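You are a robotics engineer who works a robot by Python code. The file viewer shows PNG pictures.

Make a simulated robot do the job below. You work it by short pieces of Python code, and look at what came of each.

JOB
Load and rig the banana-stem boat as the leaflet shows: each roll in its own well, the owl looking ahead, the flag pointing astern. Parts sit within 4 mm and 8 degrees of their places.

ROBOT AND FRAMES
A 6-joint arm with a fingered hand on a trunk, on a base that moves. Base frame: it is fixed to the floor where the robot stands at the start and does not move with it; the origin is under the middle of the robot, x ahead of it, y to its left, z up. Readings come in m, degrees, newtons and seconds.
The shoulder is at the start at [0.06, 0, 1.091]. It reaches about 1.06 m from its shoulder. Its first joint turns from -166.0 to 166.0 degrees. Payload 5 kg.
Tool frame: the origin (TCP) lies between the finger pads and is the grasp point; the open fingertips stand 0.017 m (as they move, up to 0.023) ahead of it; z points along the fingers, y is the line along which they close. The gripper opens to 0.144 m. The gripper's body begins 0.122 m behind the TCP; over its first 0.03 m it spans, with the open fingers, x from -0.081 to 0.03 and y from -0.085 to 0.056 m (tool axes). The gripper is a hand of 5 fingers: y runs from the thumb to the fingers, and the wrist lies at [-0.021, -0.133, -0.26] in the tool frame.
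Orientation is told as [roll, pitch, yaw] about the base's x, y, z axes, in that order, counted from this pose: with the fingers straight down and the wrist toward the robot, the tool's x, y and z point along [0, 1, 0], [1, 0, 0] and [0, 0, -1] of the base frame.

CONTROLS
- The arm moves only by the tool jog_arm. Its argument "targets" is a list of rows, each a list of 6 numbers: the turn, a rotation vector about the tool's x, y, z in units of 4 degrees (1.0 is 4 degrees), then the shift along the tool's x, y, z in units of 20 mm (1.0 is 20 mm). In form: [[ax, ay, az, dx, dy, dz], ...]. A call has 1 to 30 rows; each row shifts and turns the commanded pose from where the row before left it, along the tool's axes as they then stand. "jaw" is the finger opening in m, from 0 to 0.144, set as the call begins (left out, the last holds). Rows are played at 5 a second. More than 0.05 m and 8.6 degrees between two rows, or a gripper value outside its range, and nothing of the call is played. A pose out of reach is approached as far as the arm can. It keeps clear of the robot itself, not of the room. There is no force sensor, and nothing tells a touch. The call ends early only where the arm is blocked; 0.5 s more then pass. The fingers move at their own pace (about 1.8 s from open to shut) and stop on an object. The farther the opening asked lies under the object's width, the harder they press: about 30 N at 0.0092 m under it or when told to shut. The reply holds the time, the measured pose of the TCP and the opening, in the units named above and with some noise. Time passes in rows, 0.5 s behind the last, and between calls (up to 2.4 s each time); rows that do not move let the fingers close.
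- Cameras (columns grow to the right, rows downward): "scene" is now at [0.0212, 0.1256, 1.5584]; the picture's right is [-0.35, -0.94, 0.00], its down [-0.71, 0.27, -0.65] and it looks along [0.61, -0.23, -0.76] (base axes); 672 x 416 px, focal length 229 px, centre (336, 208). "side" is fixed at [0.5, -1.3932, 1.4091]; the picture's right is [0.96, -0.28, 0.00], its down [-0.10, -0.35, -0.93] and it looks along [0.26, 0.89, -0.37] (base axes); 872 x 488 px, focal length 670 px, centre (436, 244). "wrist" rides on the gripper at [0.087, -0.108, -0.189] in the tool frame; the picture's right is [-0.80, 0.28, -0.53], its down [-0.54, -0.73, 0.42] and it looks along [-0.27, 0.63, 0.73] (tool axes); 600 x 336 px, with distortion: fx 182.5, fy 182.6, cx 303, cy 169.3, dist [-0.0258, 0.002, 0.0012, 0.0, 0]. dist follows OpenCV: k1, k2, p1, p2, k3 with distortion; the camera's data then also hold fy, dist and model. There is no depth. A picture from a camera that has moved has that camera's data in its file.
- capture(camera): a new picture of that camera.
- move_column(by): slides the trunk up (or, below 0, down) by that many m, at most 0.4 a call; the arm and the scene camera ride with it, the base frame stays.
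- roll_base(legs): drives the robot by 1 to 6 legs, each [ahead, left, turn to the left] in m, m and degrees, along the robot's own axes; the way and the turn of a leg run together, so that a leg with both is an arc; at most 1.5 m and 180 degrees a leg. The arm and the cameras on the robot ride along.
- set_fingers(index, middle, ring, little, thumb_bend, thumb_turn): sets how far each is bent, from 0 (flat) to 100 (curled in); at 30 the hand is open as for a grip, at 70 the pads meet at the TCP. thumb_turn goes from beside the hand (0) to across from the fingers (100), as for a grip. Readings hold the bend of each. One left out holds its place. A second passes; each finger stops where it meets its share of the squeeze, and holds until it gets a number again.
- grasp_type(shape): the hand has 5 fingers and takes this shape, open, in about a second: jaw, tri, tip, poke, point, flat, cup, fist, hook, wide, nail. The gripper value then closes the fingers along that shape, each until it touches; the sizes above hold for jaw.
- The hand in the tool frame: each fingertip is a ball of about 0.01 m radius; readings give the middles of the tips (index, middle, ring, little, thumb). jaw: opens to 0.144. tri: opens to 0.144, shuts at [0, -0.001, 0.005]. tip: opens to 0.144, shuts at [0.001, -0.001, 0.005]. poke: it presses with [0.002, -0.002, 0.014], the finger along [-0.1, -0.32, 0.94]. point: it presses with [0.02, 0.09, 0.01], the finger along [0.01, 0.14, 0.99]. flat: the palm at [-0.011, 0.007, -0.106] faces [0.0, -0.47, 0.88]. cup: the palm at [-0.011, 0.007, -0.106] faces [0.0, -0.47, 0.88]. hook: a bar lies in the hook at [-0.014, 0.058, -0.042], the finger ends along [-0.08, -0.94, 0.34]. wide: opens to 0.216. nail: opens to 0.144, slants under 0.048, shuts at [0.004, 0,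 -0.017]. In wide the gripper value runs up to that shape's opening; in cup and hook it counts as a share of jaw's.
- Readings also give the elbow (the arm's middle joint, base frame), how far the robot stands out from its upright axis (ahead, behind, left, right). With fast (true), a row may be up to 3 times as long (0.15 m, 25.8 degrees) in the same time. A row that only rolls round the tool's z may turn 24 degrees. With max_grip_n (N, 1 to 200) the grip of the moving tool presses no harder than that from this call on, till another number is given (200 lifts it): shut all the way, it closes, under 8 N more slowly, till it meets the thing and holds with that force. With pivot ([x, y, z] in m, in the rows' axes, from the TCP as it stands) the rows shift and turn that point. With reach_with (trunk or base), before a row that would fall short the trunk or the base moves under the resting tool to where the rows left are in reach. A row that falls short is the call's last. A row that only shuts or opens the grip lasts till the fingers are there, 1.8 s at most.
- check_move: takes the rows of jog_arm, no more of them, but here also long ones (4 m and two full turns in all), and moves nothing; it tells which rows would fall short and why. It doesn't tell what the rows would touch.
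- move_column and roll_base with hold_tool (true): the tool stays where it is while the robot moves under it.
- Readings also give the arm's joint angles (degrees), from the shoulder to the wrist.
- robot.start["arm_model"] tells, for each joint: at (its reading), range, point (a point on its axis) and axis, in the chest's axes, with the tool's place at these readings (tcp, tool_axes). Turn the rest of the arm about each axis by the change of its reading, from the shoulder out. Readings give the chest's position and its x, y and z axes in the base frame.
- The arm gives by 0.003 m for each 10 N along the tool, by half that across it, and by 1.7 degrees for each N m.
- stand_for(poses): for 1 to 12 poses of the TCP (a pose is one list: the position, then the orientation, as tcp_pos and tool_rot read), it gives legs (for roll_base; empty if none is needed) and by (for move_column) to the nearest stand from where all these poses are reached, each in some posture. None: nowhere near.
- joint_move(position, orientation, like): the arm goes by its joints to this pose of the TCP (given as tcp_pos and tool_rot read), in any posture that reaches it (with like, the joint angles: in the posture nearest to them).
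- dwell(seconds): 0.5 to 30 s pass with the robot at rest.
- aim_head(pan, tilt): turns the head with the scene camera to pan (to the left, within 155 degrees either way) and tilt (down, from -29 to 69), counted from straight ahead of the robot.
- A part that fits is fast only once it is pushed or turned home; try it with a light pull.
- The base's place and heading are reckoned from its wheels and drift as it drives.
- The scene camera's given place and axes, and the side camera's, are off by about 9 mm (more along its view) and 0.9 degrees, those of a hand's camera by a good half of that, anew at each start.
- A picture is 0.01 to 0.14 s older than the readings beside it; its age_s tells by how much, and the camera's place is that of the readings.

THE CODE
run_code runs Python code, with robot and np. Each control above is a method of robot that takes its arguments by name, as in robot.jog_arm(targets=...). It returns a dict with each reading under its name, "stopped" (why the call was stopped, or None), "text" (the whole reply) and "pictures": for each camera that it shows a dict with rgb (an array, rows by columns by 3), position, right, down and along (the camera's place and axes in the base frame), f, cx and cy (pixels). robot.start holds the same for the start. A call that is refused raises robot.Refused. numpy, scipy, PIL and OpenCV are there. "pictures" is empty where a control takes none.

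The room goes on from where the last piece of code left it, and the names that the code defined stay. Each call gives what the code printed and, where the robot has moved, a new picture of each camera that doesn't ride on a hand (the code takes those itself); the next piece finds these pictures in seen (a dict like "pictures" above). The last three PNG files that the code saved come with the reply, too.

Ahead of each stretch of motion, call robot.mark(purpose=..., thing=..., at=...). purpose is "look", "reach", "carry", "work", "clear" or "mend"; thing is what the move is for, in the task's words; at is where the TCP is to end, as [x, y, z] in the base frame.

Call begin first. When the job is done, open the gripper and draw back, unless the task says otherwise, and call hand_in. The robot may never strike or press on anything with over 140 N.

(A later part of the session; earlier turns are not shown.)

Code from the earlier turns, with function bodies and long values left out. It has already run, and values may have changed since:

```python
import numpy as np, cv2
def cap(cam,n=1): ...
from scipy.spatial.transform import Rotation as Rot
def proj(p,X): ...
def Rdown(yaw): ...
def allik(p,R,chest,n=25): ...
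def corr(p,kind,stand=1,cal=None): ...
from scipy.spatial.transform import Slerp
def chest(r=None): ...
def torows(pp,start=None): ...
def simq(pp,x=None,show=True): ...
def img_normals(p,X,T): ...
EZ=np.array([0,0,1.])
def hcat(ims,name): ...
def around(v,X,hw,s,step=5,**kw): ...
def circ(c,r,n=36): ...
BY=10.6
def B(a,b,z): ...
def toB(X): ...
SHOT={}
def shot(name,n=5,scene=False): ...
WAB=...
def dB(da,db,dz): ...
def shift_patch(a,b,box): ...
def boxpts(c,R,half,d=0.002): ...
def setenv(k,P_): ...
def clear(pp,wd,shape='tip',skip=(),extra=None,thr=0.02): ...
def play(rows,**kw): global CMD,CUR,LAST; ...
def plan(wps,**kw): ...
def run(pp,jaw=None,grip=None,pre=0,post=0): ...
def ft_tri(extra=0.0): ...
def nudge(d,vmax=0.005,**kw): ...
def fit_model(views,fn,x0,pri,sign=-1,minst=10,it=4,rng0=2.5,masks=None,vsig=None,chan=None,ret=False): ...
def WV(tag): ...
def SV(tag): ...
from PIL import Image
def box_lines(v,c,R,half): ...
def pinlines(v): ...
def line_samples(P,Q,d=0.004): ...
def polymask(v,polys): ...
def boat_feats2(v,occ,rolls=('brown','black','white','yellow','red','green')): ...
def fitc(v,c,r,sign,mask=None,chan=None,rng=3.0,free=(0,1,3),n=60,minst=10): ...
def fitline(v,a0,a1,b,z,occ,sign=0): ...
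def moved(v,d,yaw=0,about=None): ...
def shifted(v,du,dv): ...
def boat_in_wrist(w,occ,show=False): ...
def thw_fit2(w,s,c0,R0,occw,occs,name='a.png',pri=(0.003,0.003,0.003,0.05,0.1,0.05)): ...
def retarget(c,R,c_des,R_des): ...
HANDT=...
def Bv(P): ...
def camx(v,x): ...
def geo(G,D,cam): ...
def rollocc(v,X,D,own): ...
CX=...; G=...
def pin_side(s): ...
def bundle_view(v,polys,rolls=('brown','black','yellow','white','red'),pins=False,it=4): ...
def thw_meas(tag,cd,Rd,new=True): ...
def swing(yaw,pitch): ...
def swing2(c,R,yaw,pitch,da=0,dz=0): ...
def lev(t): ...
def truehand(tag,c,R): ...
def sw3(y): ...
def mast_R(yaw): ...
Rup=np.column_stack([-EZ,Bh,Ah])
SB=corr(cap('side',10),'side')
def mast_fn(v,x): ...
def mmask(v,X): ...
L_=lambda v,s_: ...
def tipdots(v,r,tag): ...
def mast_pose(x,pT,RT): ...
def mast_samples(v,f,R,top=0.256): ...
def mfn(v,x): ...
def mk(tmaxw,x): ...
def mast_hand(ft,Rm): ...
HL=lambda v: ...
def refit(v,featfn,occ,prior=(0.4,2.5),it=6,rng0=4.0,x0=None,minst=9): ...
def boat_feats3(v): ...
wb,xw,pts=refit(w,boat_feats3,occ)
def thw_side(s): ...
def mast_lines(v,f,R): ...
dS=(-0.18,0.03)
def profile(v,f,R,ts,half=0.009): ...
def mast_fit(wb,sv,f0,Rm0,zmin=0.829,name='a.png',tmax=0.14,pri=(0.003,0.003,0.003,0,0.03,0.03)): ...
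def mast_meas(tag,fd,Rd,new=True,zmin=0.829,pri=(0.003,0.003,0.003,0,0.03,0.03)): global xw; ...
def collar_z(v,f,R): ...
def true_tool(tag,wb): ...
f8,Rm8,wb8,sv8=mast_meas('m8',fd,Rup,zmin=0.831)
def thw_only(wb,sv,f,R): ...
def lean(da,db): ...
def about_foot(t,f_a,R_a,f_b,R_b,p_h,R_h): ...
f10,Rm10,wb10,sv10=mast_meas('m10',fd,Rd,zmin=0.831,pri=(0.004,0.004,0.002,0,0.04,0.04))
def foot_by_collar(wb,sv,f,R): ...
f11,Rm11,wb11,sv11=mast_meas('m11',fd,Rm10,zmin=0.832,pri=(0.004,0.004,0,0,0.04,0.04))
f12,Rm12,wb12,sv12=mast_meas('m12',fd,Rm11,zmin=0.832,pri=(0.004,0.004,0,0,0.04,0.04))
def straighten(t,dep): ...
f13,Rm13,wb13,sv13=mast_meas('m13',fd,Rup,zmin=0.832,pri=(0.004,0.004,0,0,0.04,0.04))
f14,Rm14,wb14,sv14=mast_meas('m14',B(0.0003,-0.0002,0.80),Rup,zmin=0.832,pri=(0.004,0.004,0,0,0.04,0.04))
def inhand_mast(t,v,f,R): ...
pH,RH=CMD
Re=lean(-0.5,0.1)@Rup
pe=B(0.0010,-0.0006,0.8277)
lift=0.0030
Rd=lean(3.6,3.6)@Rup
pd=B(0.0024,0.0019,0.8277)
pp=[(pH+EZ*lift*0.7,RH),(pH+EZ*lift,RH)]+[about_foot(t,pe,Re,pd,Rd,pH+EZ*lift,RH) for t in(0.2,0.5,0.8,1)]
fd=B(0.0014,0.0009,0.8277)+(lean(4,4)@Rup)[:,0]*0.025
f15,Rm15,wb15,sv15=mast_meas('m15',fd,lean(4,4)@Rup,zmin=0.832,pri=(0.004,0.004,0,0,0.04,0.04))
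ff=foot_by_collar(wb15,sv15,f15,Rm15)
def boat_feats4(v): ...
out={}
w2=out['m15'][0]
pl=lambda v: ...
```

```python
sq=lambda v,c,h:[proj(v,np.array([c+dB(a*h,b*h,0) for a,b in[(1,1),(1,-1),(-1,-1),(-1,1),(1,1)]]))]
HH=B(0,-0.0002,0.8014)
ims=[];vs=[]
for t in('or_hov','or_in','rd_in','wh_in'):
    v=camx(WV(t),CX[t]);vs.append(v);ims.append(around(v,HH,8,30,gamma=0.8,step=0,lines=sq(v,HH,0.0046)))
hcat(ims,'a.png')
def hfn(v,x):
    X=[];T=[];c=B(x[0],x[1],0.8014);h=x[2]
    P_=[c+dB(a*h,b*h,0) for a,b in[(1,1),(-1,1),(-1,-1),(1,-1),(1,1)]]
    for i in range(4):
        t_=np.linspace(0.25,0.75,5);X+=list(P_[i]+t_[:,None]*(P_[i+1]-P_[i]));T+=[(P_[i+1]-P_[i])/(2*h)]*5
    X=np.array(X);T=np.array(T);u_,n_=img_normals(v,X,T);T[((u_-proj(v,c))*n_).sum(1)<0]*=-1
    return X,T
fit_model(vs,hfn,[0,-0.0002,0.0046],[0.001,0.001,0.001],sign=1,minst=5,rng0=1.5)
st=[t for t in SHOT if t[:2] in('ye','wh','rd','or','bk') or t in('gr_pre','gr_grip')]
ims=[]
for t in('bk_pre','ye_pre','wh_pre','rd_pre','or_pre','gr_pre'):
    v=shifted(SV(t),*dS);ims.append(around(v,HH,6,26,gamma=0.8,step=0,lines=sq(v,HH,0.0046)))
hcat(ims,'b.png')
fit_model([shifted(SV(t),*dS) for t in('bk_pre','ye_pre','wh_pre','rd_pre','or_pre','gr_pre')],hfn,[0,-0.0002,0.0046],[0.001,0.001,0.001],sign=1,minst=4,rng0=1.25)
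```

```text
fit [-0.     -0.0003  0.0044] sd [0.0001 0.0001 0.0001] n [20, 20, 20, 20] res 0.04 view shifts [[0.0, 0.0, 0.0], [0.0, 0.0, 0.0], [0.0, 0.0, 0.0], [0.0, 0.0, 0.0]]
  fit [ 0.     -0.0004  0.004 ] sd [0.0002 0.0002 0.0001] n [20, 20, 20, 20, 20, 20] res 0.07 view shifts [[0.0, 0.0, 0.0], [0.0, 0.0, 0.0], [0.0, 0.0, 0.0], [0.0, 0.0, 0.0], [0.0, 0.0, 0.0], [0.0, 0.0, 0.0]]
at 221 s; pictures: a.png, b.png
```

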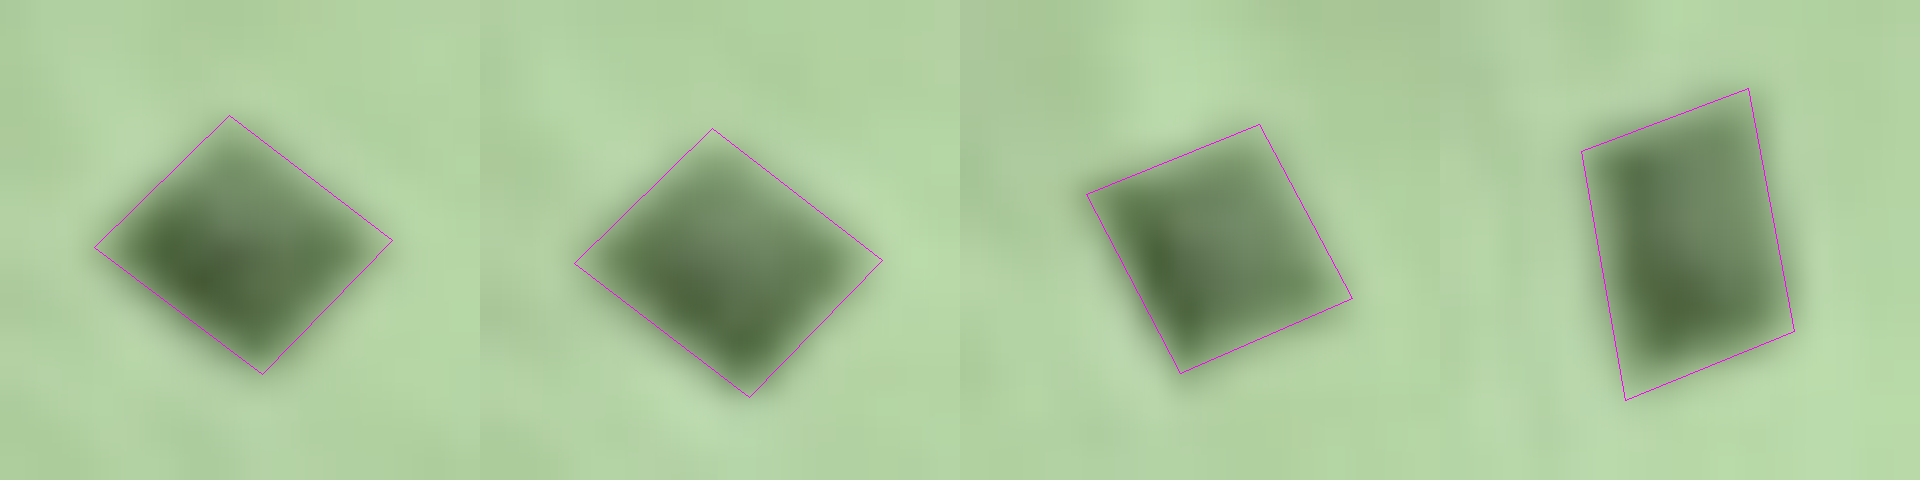

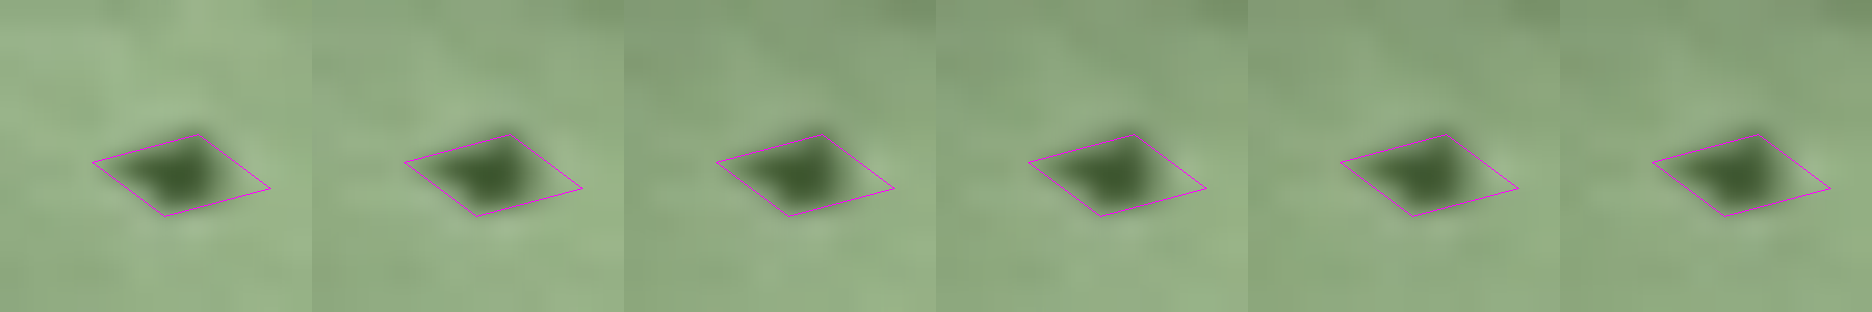

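```python
pH,RH=CMD
Q=lean(0.92,0)
r=run([(pH-EZ*0.0002,Rot.from_rotvec(Rot.from_matrix(Q).as_rotvec()*0.5).as_matrix()@RH),(pH-EZ*0.0005,Q@RH)])
f16,Rm16,wb16,sv16=mast_meas('m16',ff+dB(-0.0018,0,-0.0005),lean(0.6,0)@Rm15,zmin=0.832,pri=(0.004,0.004,0,0,0.04,0.04))
ff=foot_by_collar(wb16,sv16,f16,Rm16);inhand_mast('m16',wb16,f16,Rm16);thw_only(wb16,sv16,f16,Rm16)
```

```text
t 221.2 cmd [ 0.9951 -0.369   0.9678] pic-cmd [ 2.6 -0.3 -1.3] read-cmd [ 1.5 -0.4 -0.3] drot [-0.05  0.14  0.22] w 0.0046 stopped None q [  -5.7   32.2  117.1 -134.9   77.6   36.3] chest z 1.0902
  view corr [-0.18  0.06  0.31  1.15 -0.   -3.05] [17, 24, 14, 24, 13, 7, 20, 4, 7, 125] 0.19
boat moved (mm, mm, deg) [ 0.66  2.24 -0.29] res 0.62
  fit [ 0.0003 -0.0012  0.      0.     -0.0051 -0.002 ] sd [0.0002 0.0003 0.002  0.0015] n [62, 120] res 0.11 view shifts [[-0.0, 0.0, 0.0], [0.0, -0.0, -0.0]]
  foot [  0.18  -0.93 802.34] lean a,b deg [3.9  3.95] axis at thwart [  1.92   0.83 827.7 ] at floor [  0.12  -0.99 801.4 ]
  foot by collar [  0.23  -0.88 802.98] (wrist, side z) 802.83 803.13
m16 grip pt [ 0.   -1.65  9.51] dir y,z deg [4.55 1.99] collar x 80.37 tool a,b,z [  1.91  11.89 967.57]
  fit [ 0.0002 -0.0003 -0.0002 -0.0007] sd [0.0002 0.0005 0.0002 0.0027] n [165] res 0.14 view shifts [[0.0, 0.0, 0.0]]
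   thwart centre [  0.11  -0.1  823.53]
  fit [ 0.0006 -0.0014 -0.0003 -0.0012] sd [0.0003 0.0005 0.0003 0.0038] n [119] res 0.14 view shifts [[0.0, 0.0, 0.0]]
   thwart centre [  1.32   0.1  823.42]
  fit [ 0.0005 -0.001  -0.0005 -0.0003] sd [0.0001 0.0001 0.0001 0.0026] n [166, 116] res 0.16 view shifts [[0.0, 0.0, 0.0], [0.0, 0.0, 0.0]]
   thwart centre [  0.92   0.09 823.15]
at 221 s; pictures: scene, side, a.png
```

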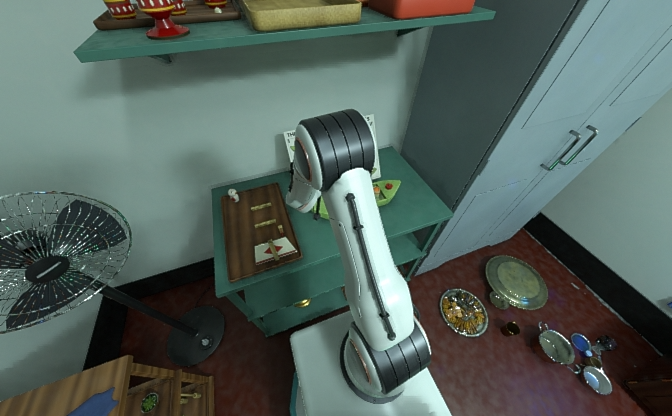

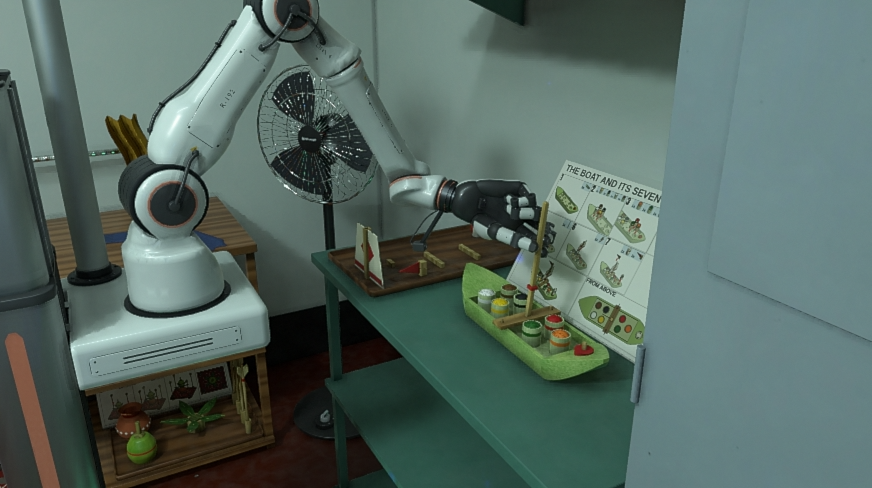

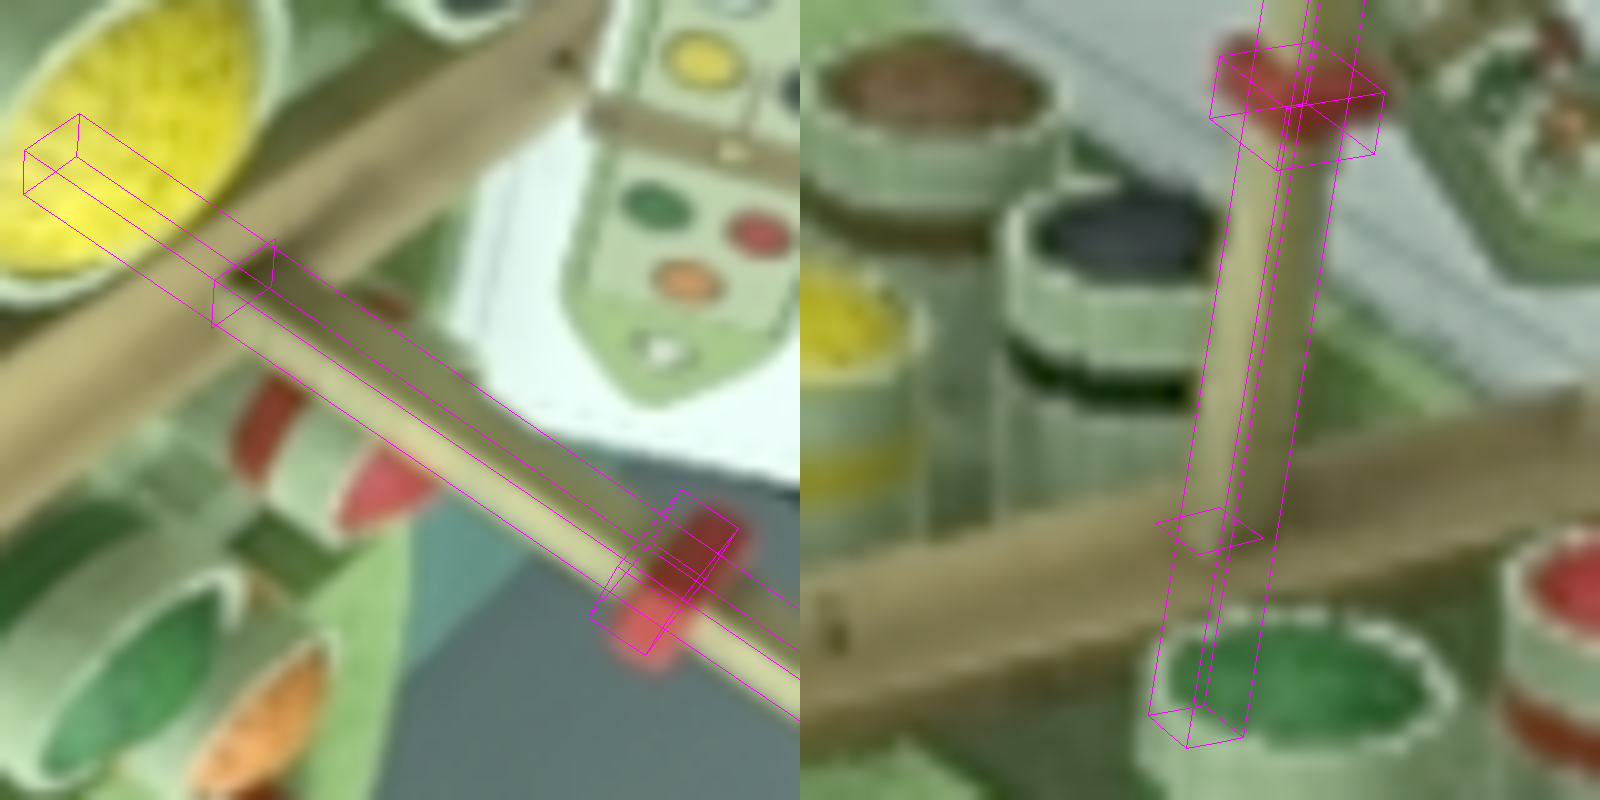

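```python
pH,RH=CMD;ax=-Rm16[:,0];piv=ff+ax*(0.8277-ff[2])/ax[2]
def lp(la,lb,dz,da=0,db=0):
    Q=lean(la,lb)@lean(3.9,3.95).T
    return piv+dB(da,db,0)+Q@(pH-piv)-lean(la,lb)@EZ*dz,Q@RH
seq=[(4.7,4.1,0.0002,0.0002),(5.3,4.2,0.0008,0.0003),(5.3,4.2,0.0015,0.0003),(5.3,4.2,0.0019,0.0003),(4.5,3.3,0.0021,0.0004),(3.7,2.4,0.0023,0.0004),(2.9,1.5,0.0025,0.0004),(2.2,0.8,0.0028,0.0002),(1.8,0.5,0.0033,0),(1.6,0.4,0.004,-0.0003)]
r=run([lp(*q) for q in seq])
f17,Rm17,wb17,sv17=mast_meas('m17',B(0.0006,0,0.799),lean(1.8,0.6)@Rup,zmin=0.832,pri=(0.004,0.004,0,0,0.04,0.04))
ff=foot_by_collar(wb17,sv17,f17,Rm17);inhand_mast('m17',wb17,f17,Rm17)
```

```text
t 223.7 cmd [ 0.9855 -0.3647  0.9642] pic-cmd [ 0.9 -1.1  0.1] read-cmd [ 1.5 -0.7 -0.5] drot [-0.11  0.19  0.22] w 0.0047 stopped None q [  -6.9   34.2  118.8 -139.6   84.4   39. ] chest z 1.0902
  view corr [-0.06 -0.13 -0.1   0.56 -2.08 -1.75] [15, 24, 10, 24, 14, 13, 22, 7, 9, 123] 0.18
boat moved (mm, mm, deg) [ 0.66  2.31 -0.29] res 0.6
  fit [-0.0008 -0.0008  0.      0.     -0.0094 -0.0053] sd [0.0002 0.0003 0.0022 0.0015] n [62, 114] res 0.12 view shifts [[-0.0, 0.0, 0.0], [0.0, -0.0, -0.0]]
  foot [  1.28  -0.96 799.  ] lean a,b deg [1.26 0.9 ] axis at thwart [  1.91  -0.51 827.7 ] at floor [  1.34  -0.92 801.4 ]
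  foot by collar [  1.27  -0.97 798.28] (wrist, side z) 797.89 798.67
m17 grip pt [ 0.   -2.14  8.16] dir y,z deg [4.55 2.2 ] collar x 80.49 tool a,b,z [ -3.32   3.55 963.03]
at 224 s; pictures: scene, side, a.png
```

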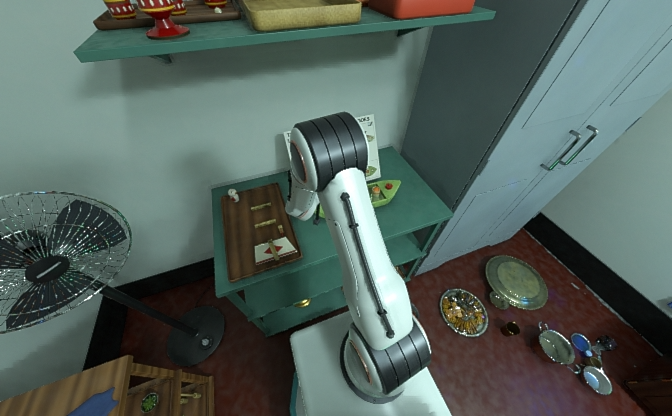

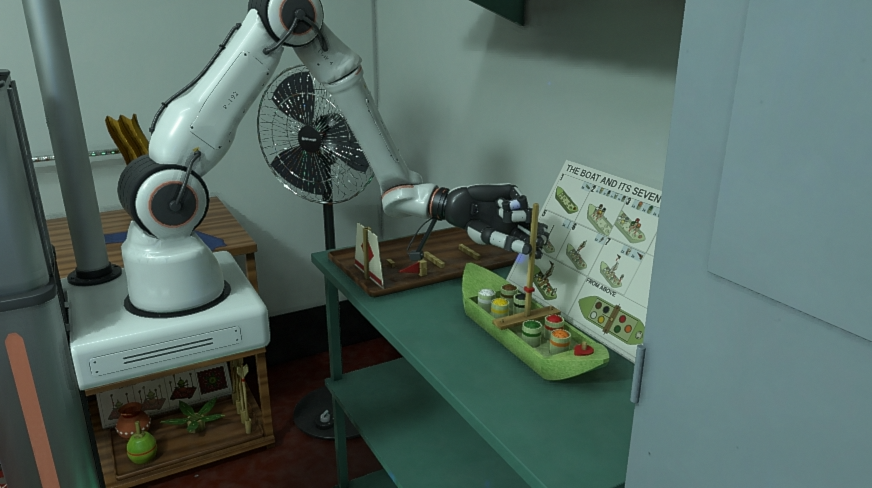

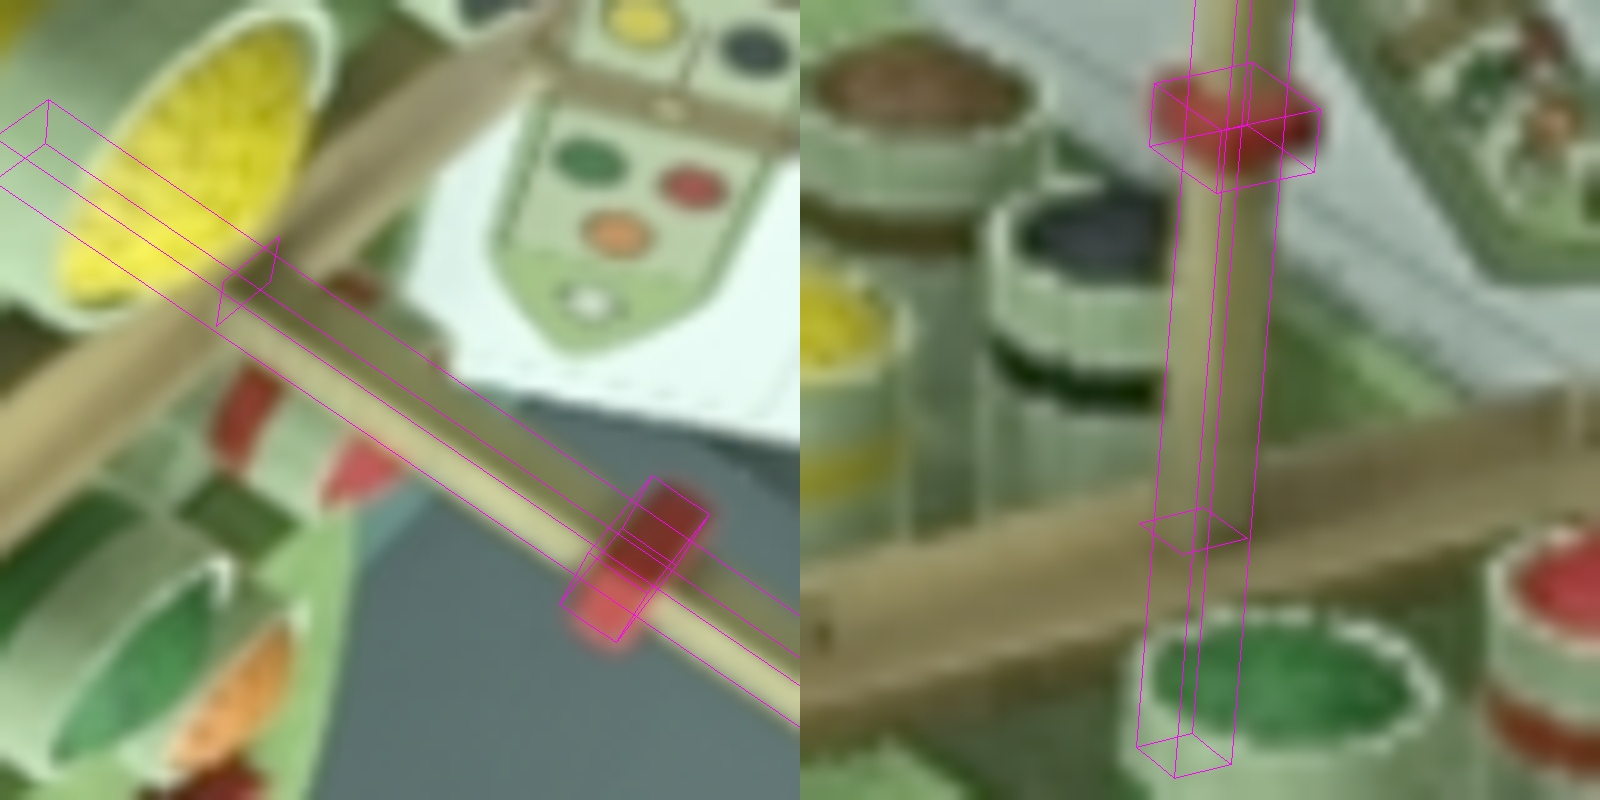

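```python
pH,RH=CMD
robot.mark(purpose='carry',thing='mast',at=[float(x) for x in pH-EZ*0.013])
fb=ff+dB(-0.0004,0.0003,0)
pp=[about_foot(t,ff,Rm17,fb,Rup,pH,RH) for t in(0.4,0.8,1,1,1,1,1)]
pp=[(p_-EZ*d,R_) for (p_,R_),d in zip(pp,(0.001,0.003,0.0055,0.008,0.010,0.0117,0.0128))]
r=run(pp)
f18,Rm18,wb18,sv18=mast_meas('m18',fb-EZ*0.012,Rup,zmin=0.835,pri=(0.004,0.004,0,0,0.04,0.04))
ff=foot_by_collar(wb18,sv18,f18,Rm18);inhand_mast('m18',wb18,f18,Rm18)
```

```text
t 225.3 cmd [ 0.9825 -0.3611  0.9513] pic-cmd [ 0.9 -1.5 -0.9] read-cmd [1.  0.3 0.5] drot [-0.06  0.32  0.26] w 0.0047 stopped None q [  -7.6   36.9  118.4 -141.5   87.7   39.9] chest z 1.0902
  view corr [ 0.25 -0.16 -0.08  2.22 -1.22 -1.61] [7, 23, 8, 24, 10, 16, 18, 7, 8, 112] 0.21
boat moved (mm, mm, deg) [ 0.64  2.36 -0.28] res 0.6
  fit [-0.0001  0.0002  0.      0.     -0.0038 -0.004 ] sd [0.0003 0.0004 0.0029 0.002 ] n [52, 116] res 0.11 view shifts [[-0.0, 0.0, 0.0], [0.0, -0.0, -0.0]]
  foot [  0.62  -0.71 786.28] lean a,b deg [-0.22  0.23] axis at thwart [  0.46  -0.54 827.7 ] at floor [  0.56  -0.65 801.4 ]
  foot by collar [  0.62  -0.71 785.45] (wrist, side z) 785.15 785.74
m18 grip pt [ 0.   -2.53  7.6 ] dir y,z deg [4.58 2.62] collar x 80.44 tool a,b,z [ -7.67   2.25 950.14]
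at 225 s; pictures: scene, side, a.png
```

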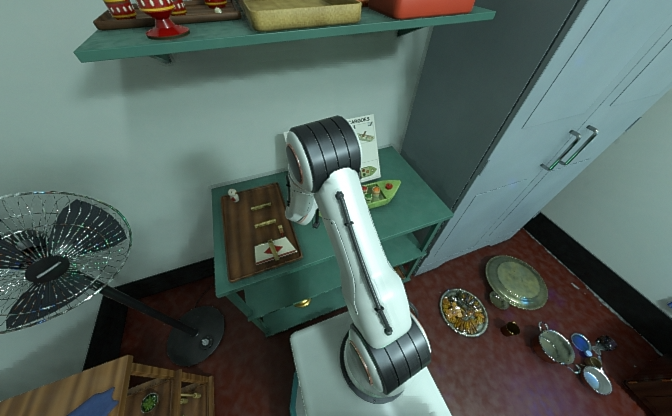

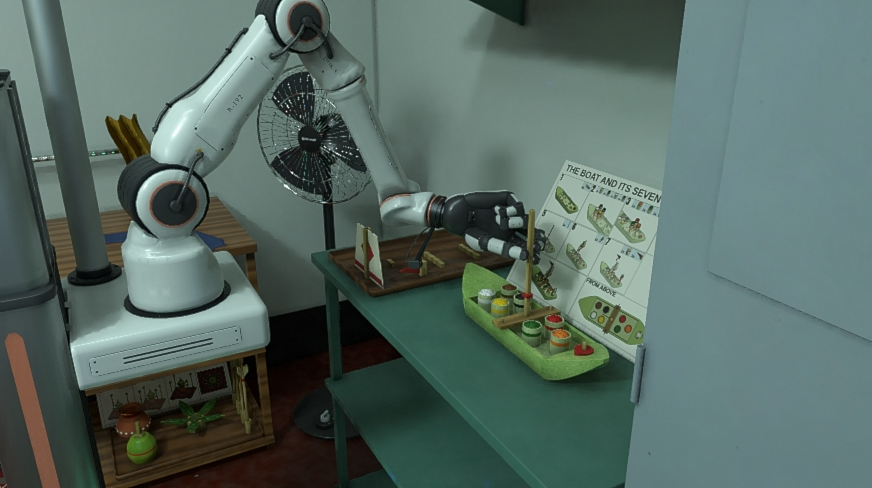

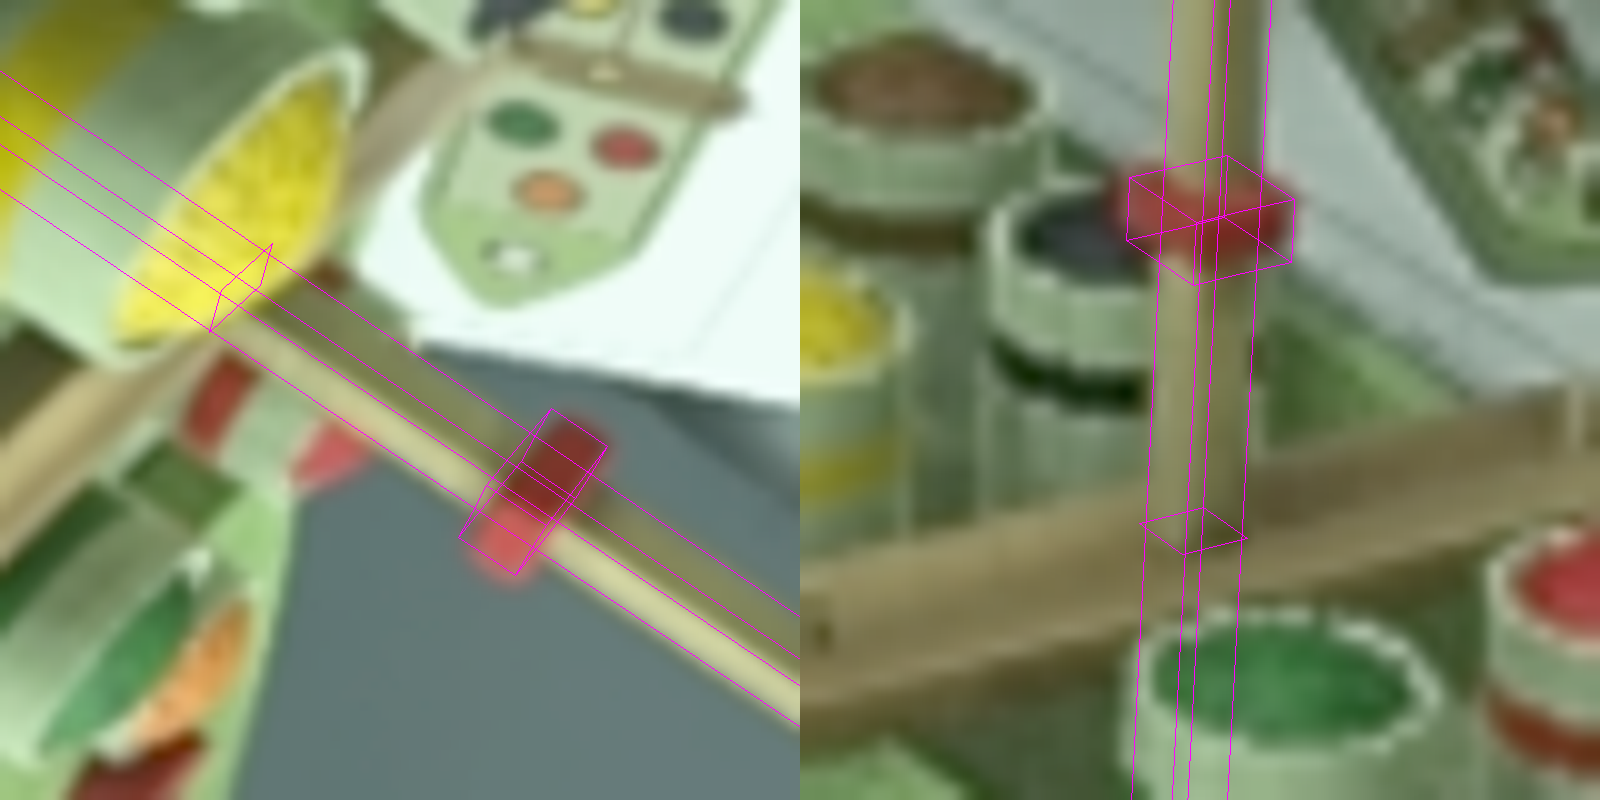

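```python
r=nudge([0,0,-0.0045],vmax=0.002)
f19,Rm19,wb19,sv19=mast_meas('m19',ff-EZ*0.002,Rm18,zmin=0.837,pri=(0.004,0.004,0,0,0.04,0.04))
ff=foot_by_collar(wb19,sv19,f19,Rm19);inhand_mast('m19',wb19,f19,Rm19)
```

```text
t 226.6 cmd [ 0.9825 -0.3611  0.9468] pic-cmd [ 1.1 -1.3  0.7] read-cmd [ 1.6 -0.4  1.3] drot [-0.18  0.14  0.32] w 0.0046 stopped None q [  -7.6   37.5  118.2 -141.8   88.1   40.2] chest z 1.0902
  view corr [ 0.25 -0.17 -0.03  1.96 -1.19 -1.86] [7, 18, 10, 24, 11, 10, 17, 7, 8, 114] 0.22
boat moved (mm, mm, deg) [ 0.65  2.33 -0.28] res 0.59
  fit [-0.0001  0.0001  0.      0.     -0.     -0.0014] sd [0.0003 0.0004 0.0031 0.0022] n [53, 109] res 0.11 view shifts [[-0.0, 0.0, 0.0], [0.0, -0.0, -0.0]]
  foot [  0.5   -0.83 783.45] lean a,b deg [-0.22  0.31] axis at thwart [  0.33  -0.59 827.7 ] at floor [  0.43  -0.73 801.4 ]
  foot by collar [  0.49  -0.82 785.49] (wrist, side z) 785.25 785.73
m19 grip pt [ 0.   -2.32  7.66] dir y,z deg [4.32 2.51] collar x 77.16 tool a,b,z [ -7.85   2.13 946.93]
at 227 s; pictures: scene, side, a.png
```

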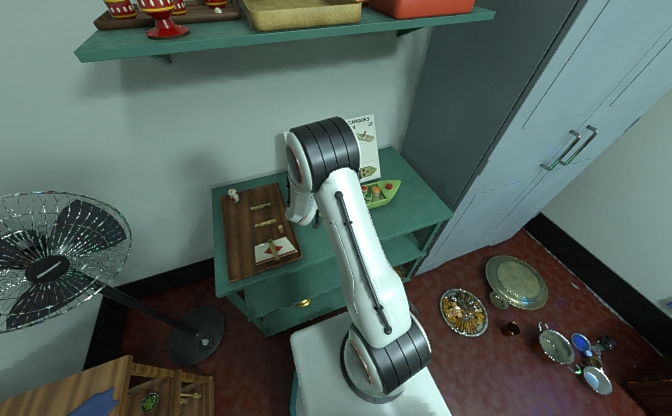

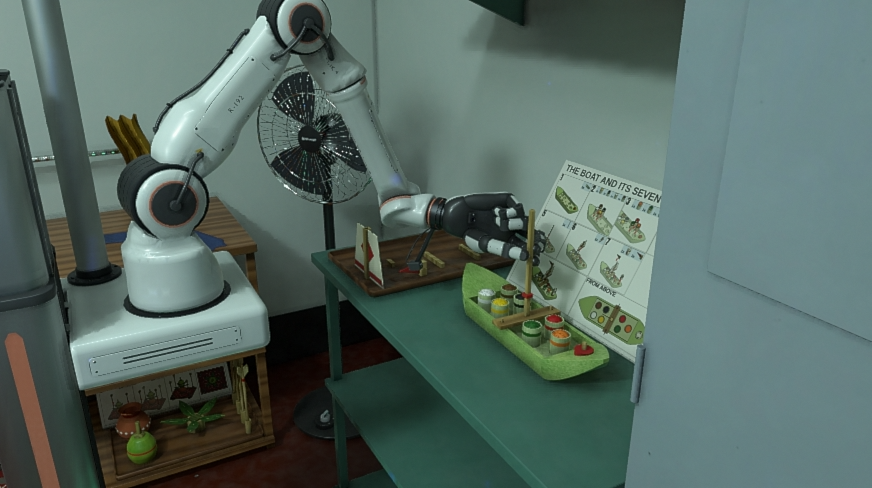

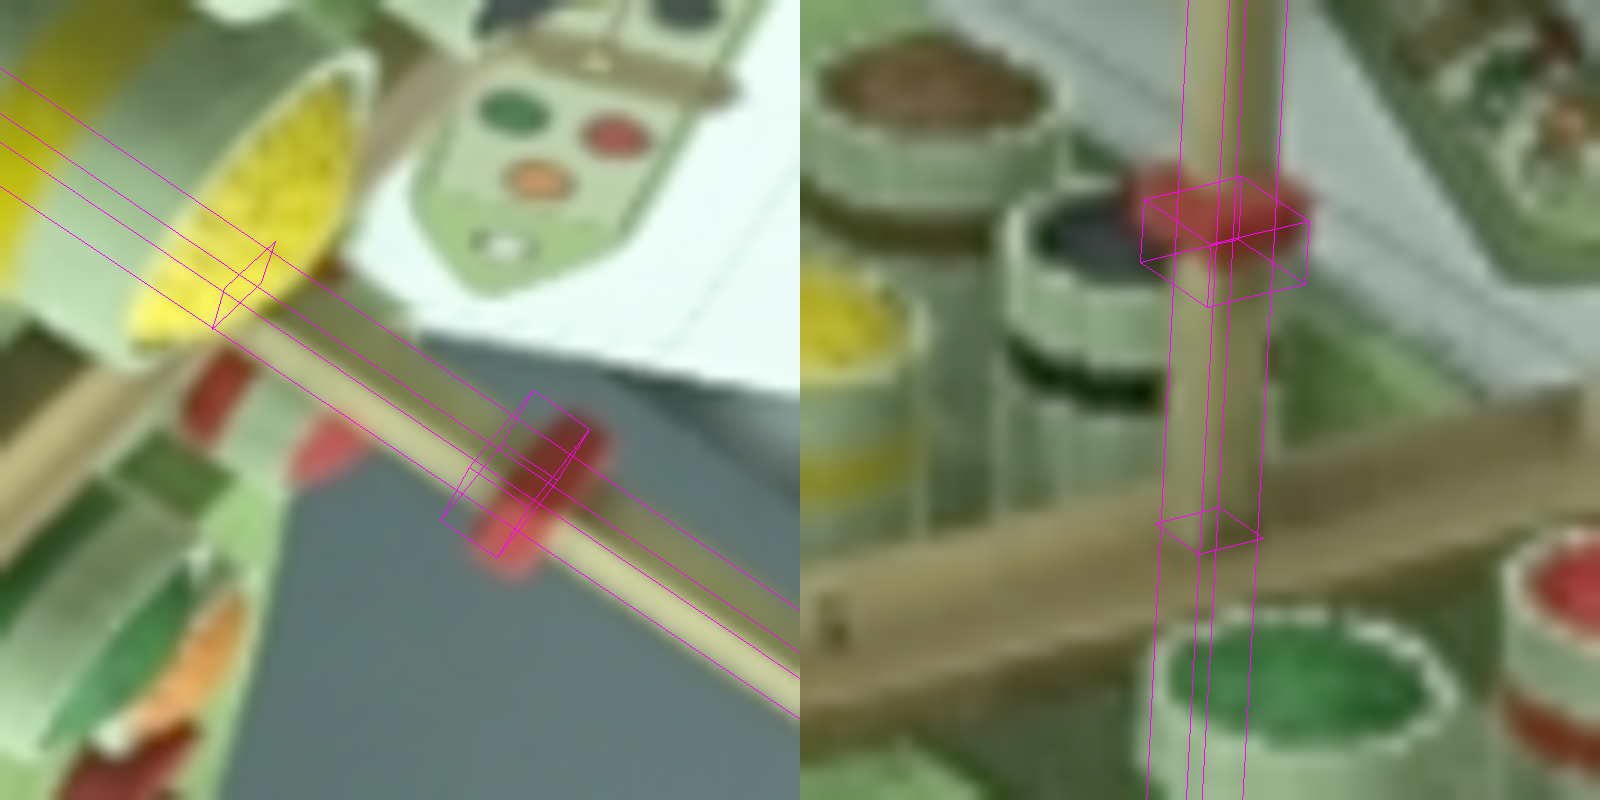

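```python
SAIL=np.array([0.7485,-0.022,0.9064])
for yaw in(13.6,193.6):
    for phi in(0,20,-20):
        R_=Rdown(yaw)@Rot.from_rotvec([0,np.radians(phi),0]).as_matrix()
        print('pick',yaw,phi,[(o[0].round(0).tolist(),round(float(o[1])*100,1)) for o in allik(SAIL-EZ*0.005,R_,chest(),n=40)])
for yaw in(BY-90,BY+90):
    for phi in(0,20,-20):
        R_=Rdown(yaw)@Rot.from_rotvec([0,np.radians(phi),0]).as_matrix()
        for z in(1.16,0.987):
            print('place',round(yaw),phi,z,[(o[0].round(0).tolist(),round(float(o[1])*100,1)) for o in allik(B(0,0,z),R_,chest(),n=30)])
s19=corr(cap('side',10),'side')
hcat([around(s19,B(0,0,1.03),14,28,gamma=0.8,step=0),around(SB,SAIL-EZ*0.055,45,9,gamma=0.8,step=10)],'a.png')
```

```text
pick 13.6 0 [([-29.0, -2.0, 141.0, 119.0, -20.0, -88.0], 3.7), ([-29.0, -2.0, 141.0, -71.0, 20.0, 82.0], 3.7)]
pick 13.6 20 [([-13.0, -3.0, 146.0, -62.0, -11.0, 88.0], 2.0), ([-13.0, -3.0, 146.0, 113.0, 11.0, -98.0], 2.0)]
pick 13.6 -20 [([-41.0, 6.0, 133.0, -78.0, 47.0, 72.0], 8.8), ([-41.0, 6.0, 133.0, 127.0, -47.0, -83.0], 8.9)]
pick 193.6 0 [([-21.0, 34.0, 91.0, -133.0, -111.0, 51.0], 9.9), ([-21.0, 34.0, 91.0, -25.0, 111.0, 159.0], 10.2)]
pick 193.6 20 [([-28.0, 41.0, 83.0, -137.0, -121.0, 74.0], 8.9), ([-28.0, 41.0, 83.0, -40.0, 121.0, 171.0], 9.1)]
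pick 193.6 -20 [([-12.0, 31.0, 96.0, -12.0, 108.0, 141.0], 10.8), ([-12.0, 31.0, 96.0, -124.0, -108.0, 30.0], 10.5)]
place -79 0 1.16 [([7.0, 19.0, 75.0, -68.0, 100.0, 57.0], 8.8)]
place -79 0 0.987 [([7.0, 24.0, 92.0, 161.0, -77.0, -56.0], 10.9), ([7.0, 24.0, 92.0, -63.0, 77.0, 81.0], 10.5)]
place -79 20 1.16 [([8.0, 5.0, 97.0, -60.0, 72.0, 84.0], 10.7), ([8.0, 5.0, 97.0, 160.0, -72.0, -56.0], 11.1)]
place -79 20 0.987 [([8.0, 13.0, 112.0, -67.0, 52.0, 112.0], 9.4), ([8.0, 13.0, 112.0, 140.0, -52.0, -41.0], 9.5)]
place -79 -20 1.16 [([6.0, 38.0, 48.0, -90.0, 134.0, 22.0], 4.9)]
place -79 -20 0.987 [([6.0, 40.0, 70.0, -72.0, 106.0, 52.0], 8.2)]
place 101 0 1.16 [([29.0, 50.0, 26.0, -71.0, -162.0, 148.0], 1.2)]
place 101 0 0.987 [([29.0, 46.0, 59.0, -7.0, 116.0, -160.0], 7.3), ([29.0, 46.0, 59.0, -109.0, -116.0, 98.0], 6.6)]
place 101 20 1.16 []
place 101 20 0.987 []
place 101 -20 1.16 [([33.0, 27.0, 64.0, 3.0, 115.0, -167.0], 8.2), ([33.0, 27.0, 64.0, -101.0, -115.0, 90.0], 7.4)]
place 101 -20 0.987 [([33.0, 32.0, 83.0, 15.0, 92.0, -171.0], 10.2), ([33.0, 32.0, 83.0, -110.0, -92.0, 64.0], 9.6)]
at 227 s; pictures: a.png
```

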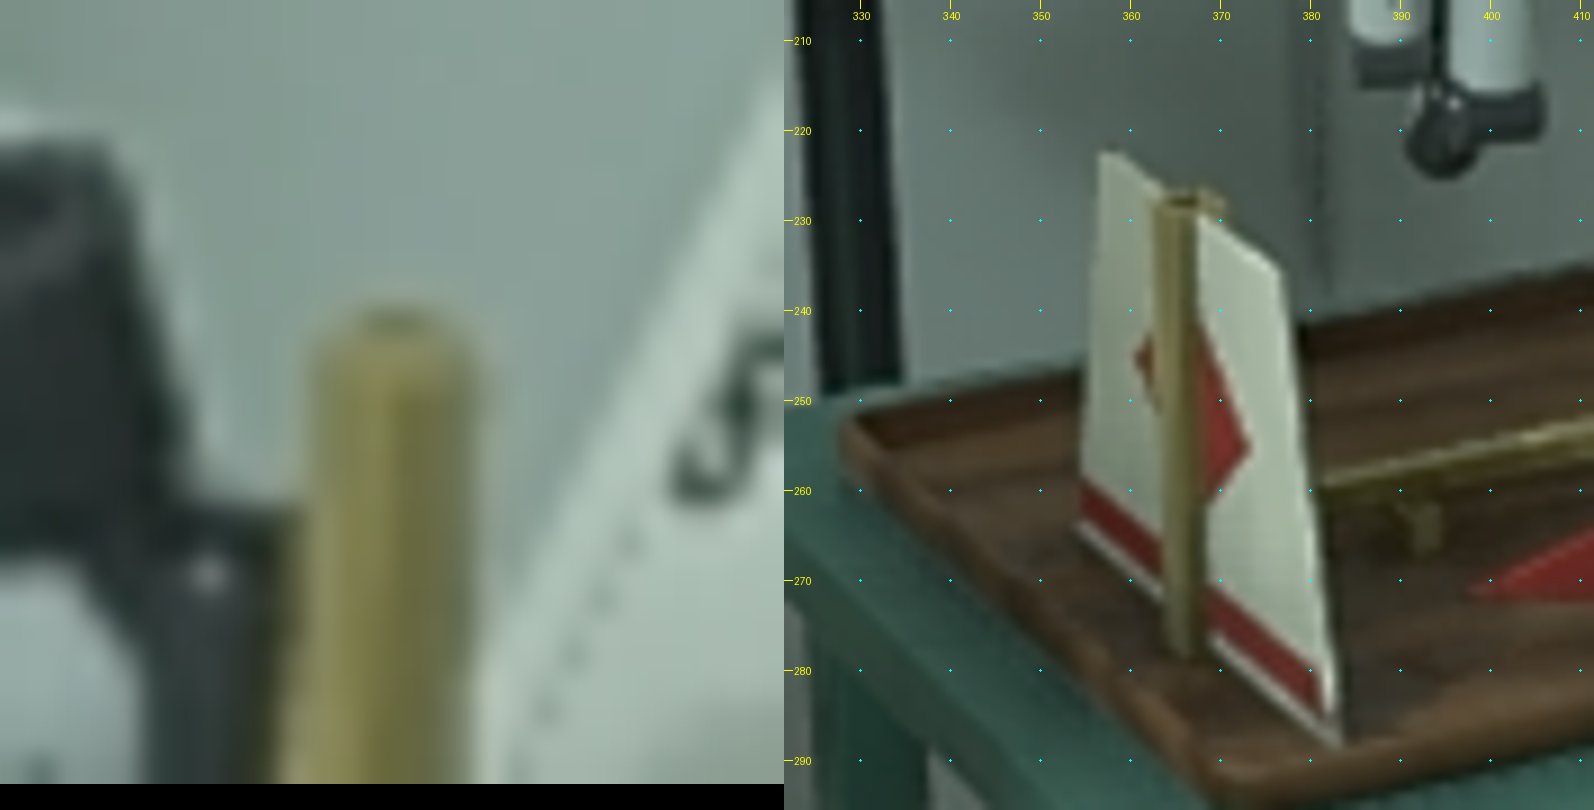

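```python
setenv('mast',np.vstack([boxpts(B(0.0003,-0.0004,0.9105),Rup,(0.125,0.004,0.004)),boxpts(B(0,0,0.8695),Rup,(0.004,0.007,0.007))]))
pH,RH=CMD
Rs=Rdown(13.6);hs_=SAIL+EZ*0.035
sl=Slerp([0,1],Rot.from_matrix([RH,Rs]))
wps=[(pH+dB(-0.045,0,0.012),RH),(np.array([0.86,-0.17,1.02]),sl(0.5).as_matrix()),(hs_+np.array([0.008,-0.012,0.03]),sl(0.95).as_matrix()),(hs_,Rs)]
pp=plan(wps,vmax=0.038,wmax=7,blend=0.05,v0=0.3)
ft34=ft_tri(0.012)
print(len(pp),clear(pp,ft34,'tri',thr=0.04))
q=simq(pp);print(q.round(0)[::2])
print(robot.check_move(targets=torows(pp,start=CMD))['text'][:300])
```

```text
17 {'sail': (23.6, 'tip0', 16), 'mast': (16.8, 'tip0', 0)}
rows 17 q end [-29.  -7. 139. -55.  24.  62.] min [ -29.   -9.  118. -140.   24.   36.] max [-10.  37. 139. -51.  90.  62.] err 0.0 sv 4.6 step 7.8
[[ -10.   37.  118. -140.   89.   39.    0.   14.]
 [ -16.   31.  119. -129.   85.   38.    0.   13.]
 [ -20.   20.  122. -114.   75.   39.    0.   12.]
 [ -23.   10.  124.  -98.   67.   37.    0.   12.]
 [ -26.    3.  125.  -84.   60.   36.    0.   11.]
 [ -27.   -3.  127.  -71.   52.   40.    0.   10.]
 [ -28.   -7.  131.  -61.   43.   45.    0.    8.]
 [ -27.   -9.  136.  -51.   32.   50.    0.    6.]
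 [ -29.   -7.  139.  -55.   24.   62.    0.    5.]]
every row is in reach
fingertips at the last pose, as now bent (base frame): [[0.756, -0.008, 0.935], [0.76, -0.033, 0.935], [0.75, -0.059, 1.033], [0.753, -0.075, 1.04], [0.734, -0.028, 0.936]]
at 227 s; pictures: scene, side
```

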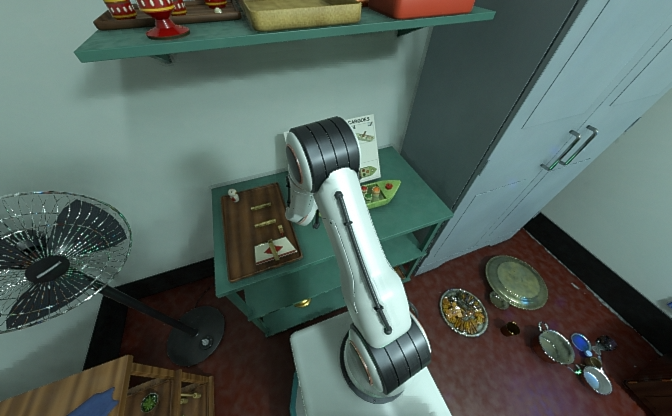

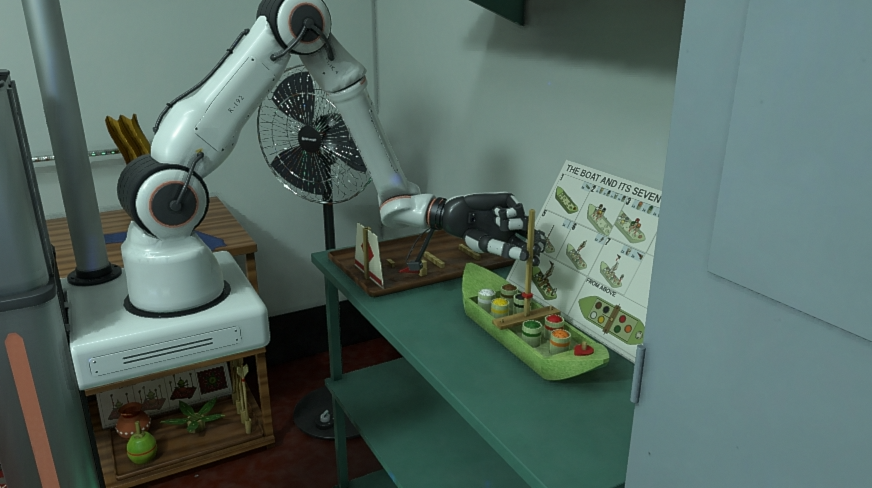

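```python
robot.mark(purpose='clear',thing='mast',at=[float(x) for x in pp[1][0]])
r=run([CMD,CMD,CMD]+pp[:2],jaw=0.036)
wmr,smr=shot('m20',6,False)
robot.mark(purpose='reach',thing='sail',at=[float(x) for x in SAIL-EZ*0.005])
pp2=plan(wps[1:],vmax=0.038,wmax=7,blend=0.05,v0=0.5)
print(clear(pp2,r['fingertips'],'tri',thr=0.04));simq(pp2)
r=run(pp2)
print(r['fingertips'])
w,s=shot('s0',8,False)
Image.fromarray(w['rgb']).resize((1500,840),Image.LANCZOS).save('w.png')
Image.fromarray(wmr['rgb']).resize((1500,840),Image.LANCZOS).save('a.png')
```

```text
t 229.2 cmd [ 0.9706 -0.3179  0.9595] pic-cmd [ 0.9 -2.3 -0. ] read-cmd [ 1.  -2.1  0.2] drot [-0.15  0.37  0.26] w 0.0364 stopped None q [ -13.1   36.1  117.8 -136.7   89.8   36.8] chest z 1.0901
{'sail': (25.8, 'tip0', 13)}
rows 14 q end [-29.  -7. 139. -55.  24.  62.] min [ -29.   -9.  119. -131.   24.   36.] max [-15.  32. 139. -52.  86.  62.] err 0.1 sv 4.6 step 8.2
t 232.7 cmd [ 0.7485 -0.022   0.9414] pic-cmd [-1.5 -1.5  0.1] read-cmd [-3.6  0.8 -0.6] drot [-0.16  0.01  0.09] w 0.0364 stopped None q [-28.7  -7.4 139.2 -54.6  24.4  62.1] chest z 1.0913
[[0.012, 0.0279, 0.005], [-0.012, 0.0284, 0.0046], [-0.0348, -0.0102, -0.0784], [-0.0508, -0.0123, -0.0886], [-0.0003, -0.0298, 0.0045]]
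at 233 s; pictures: scene, side, w.png, a.png
```

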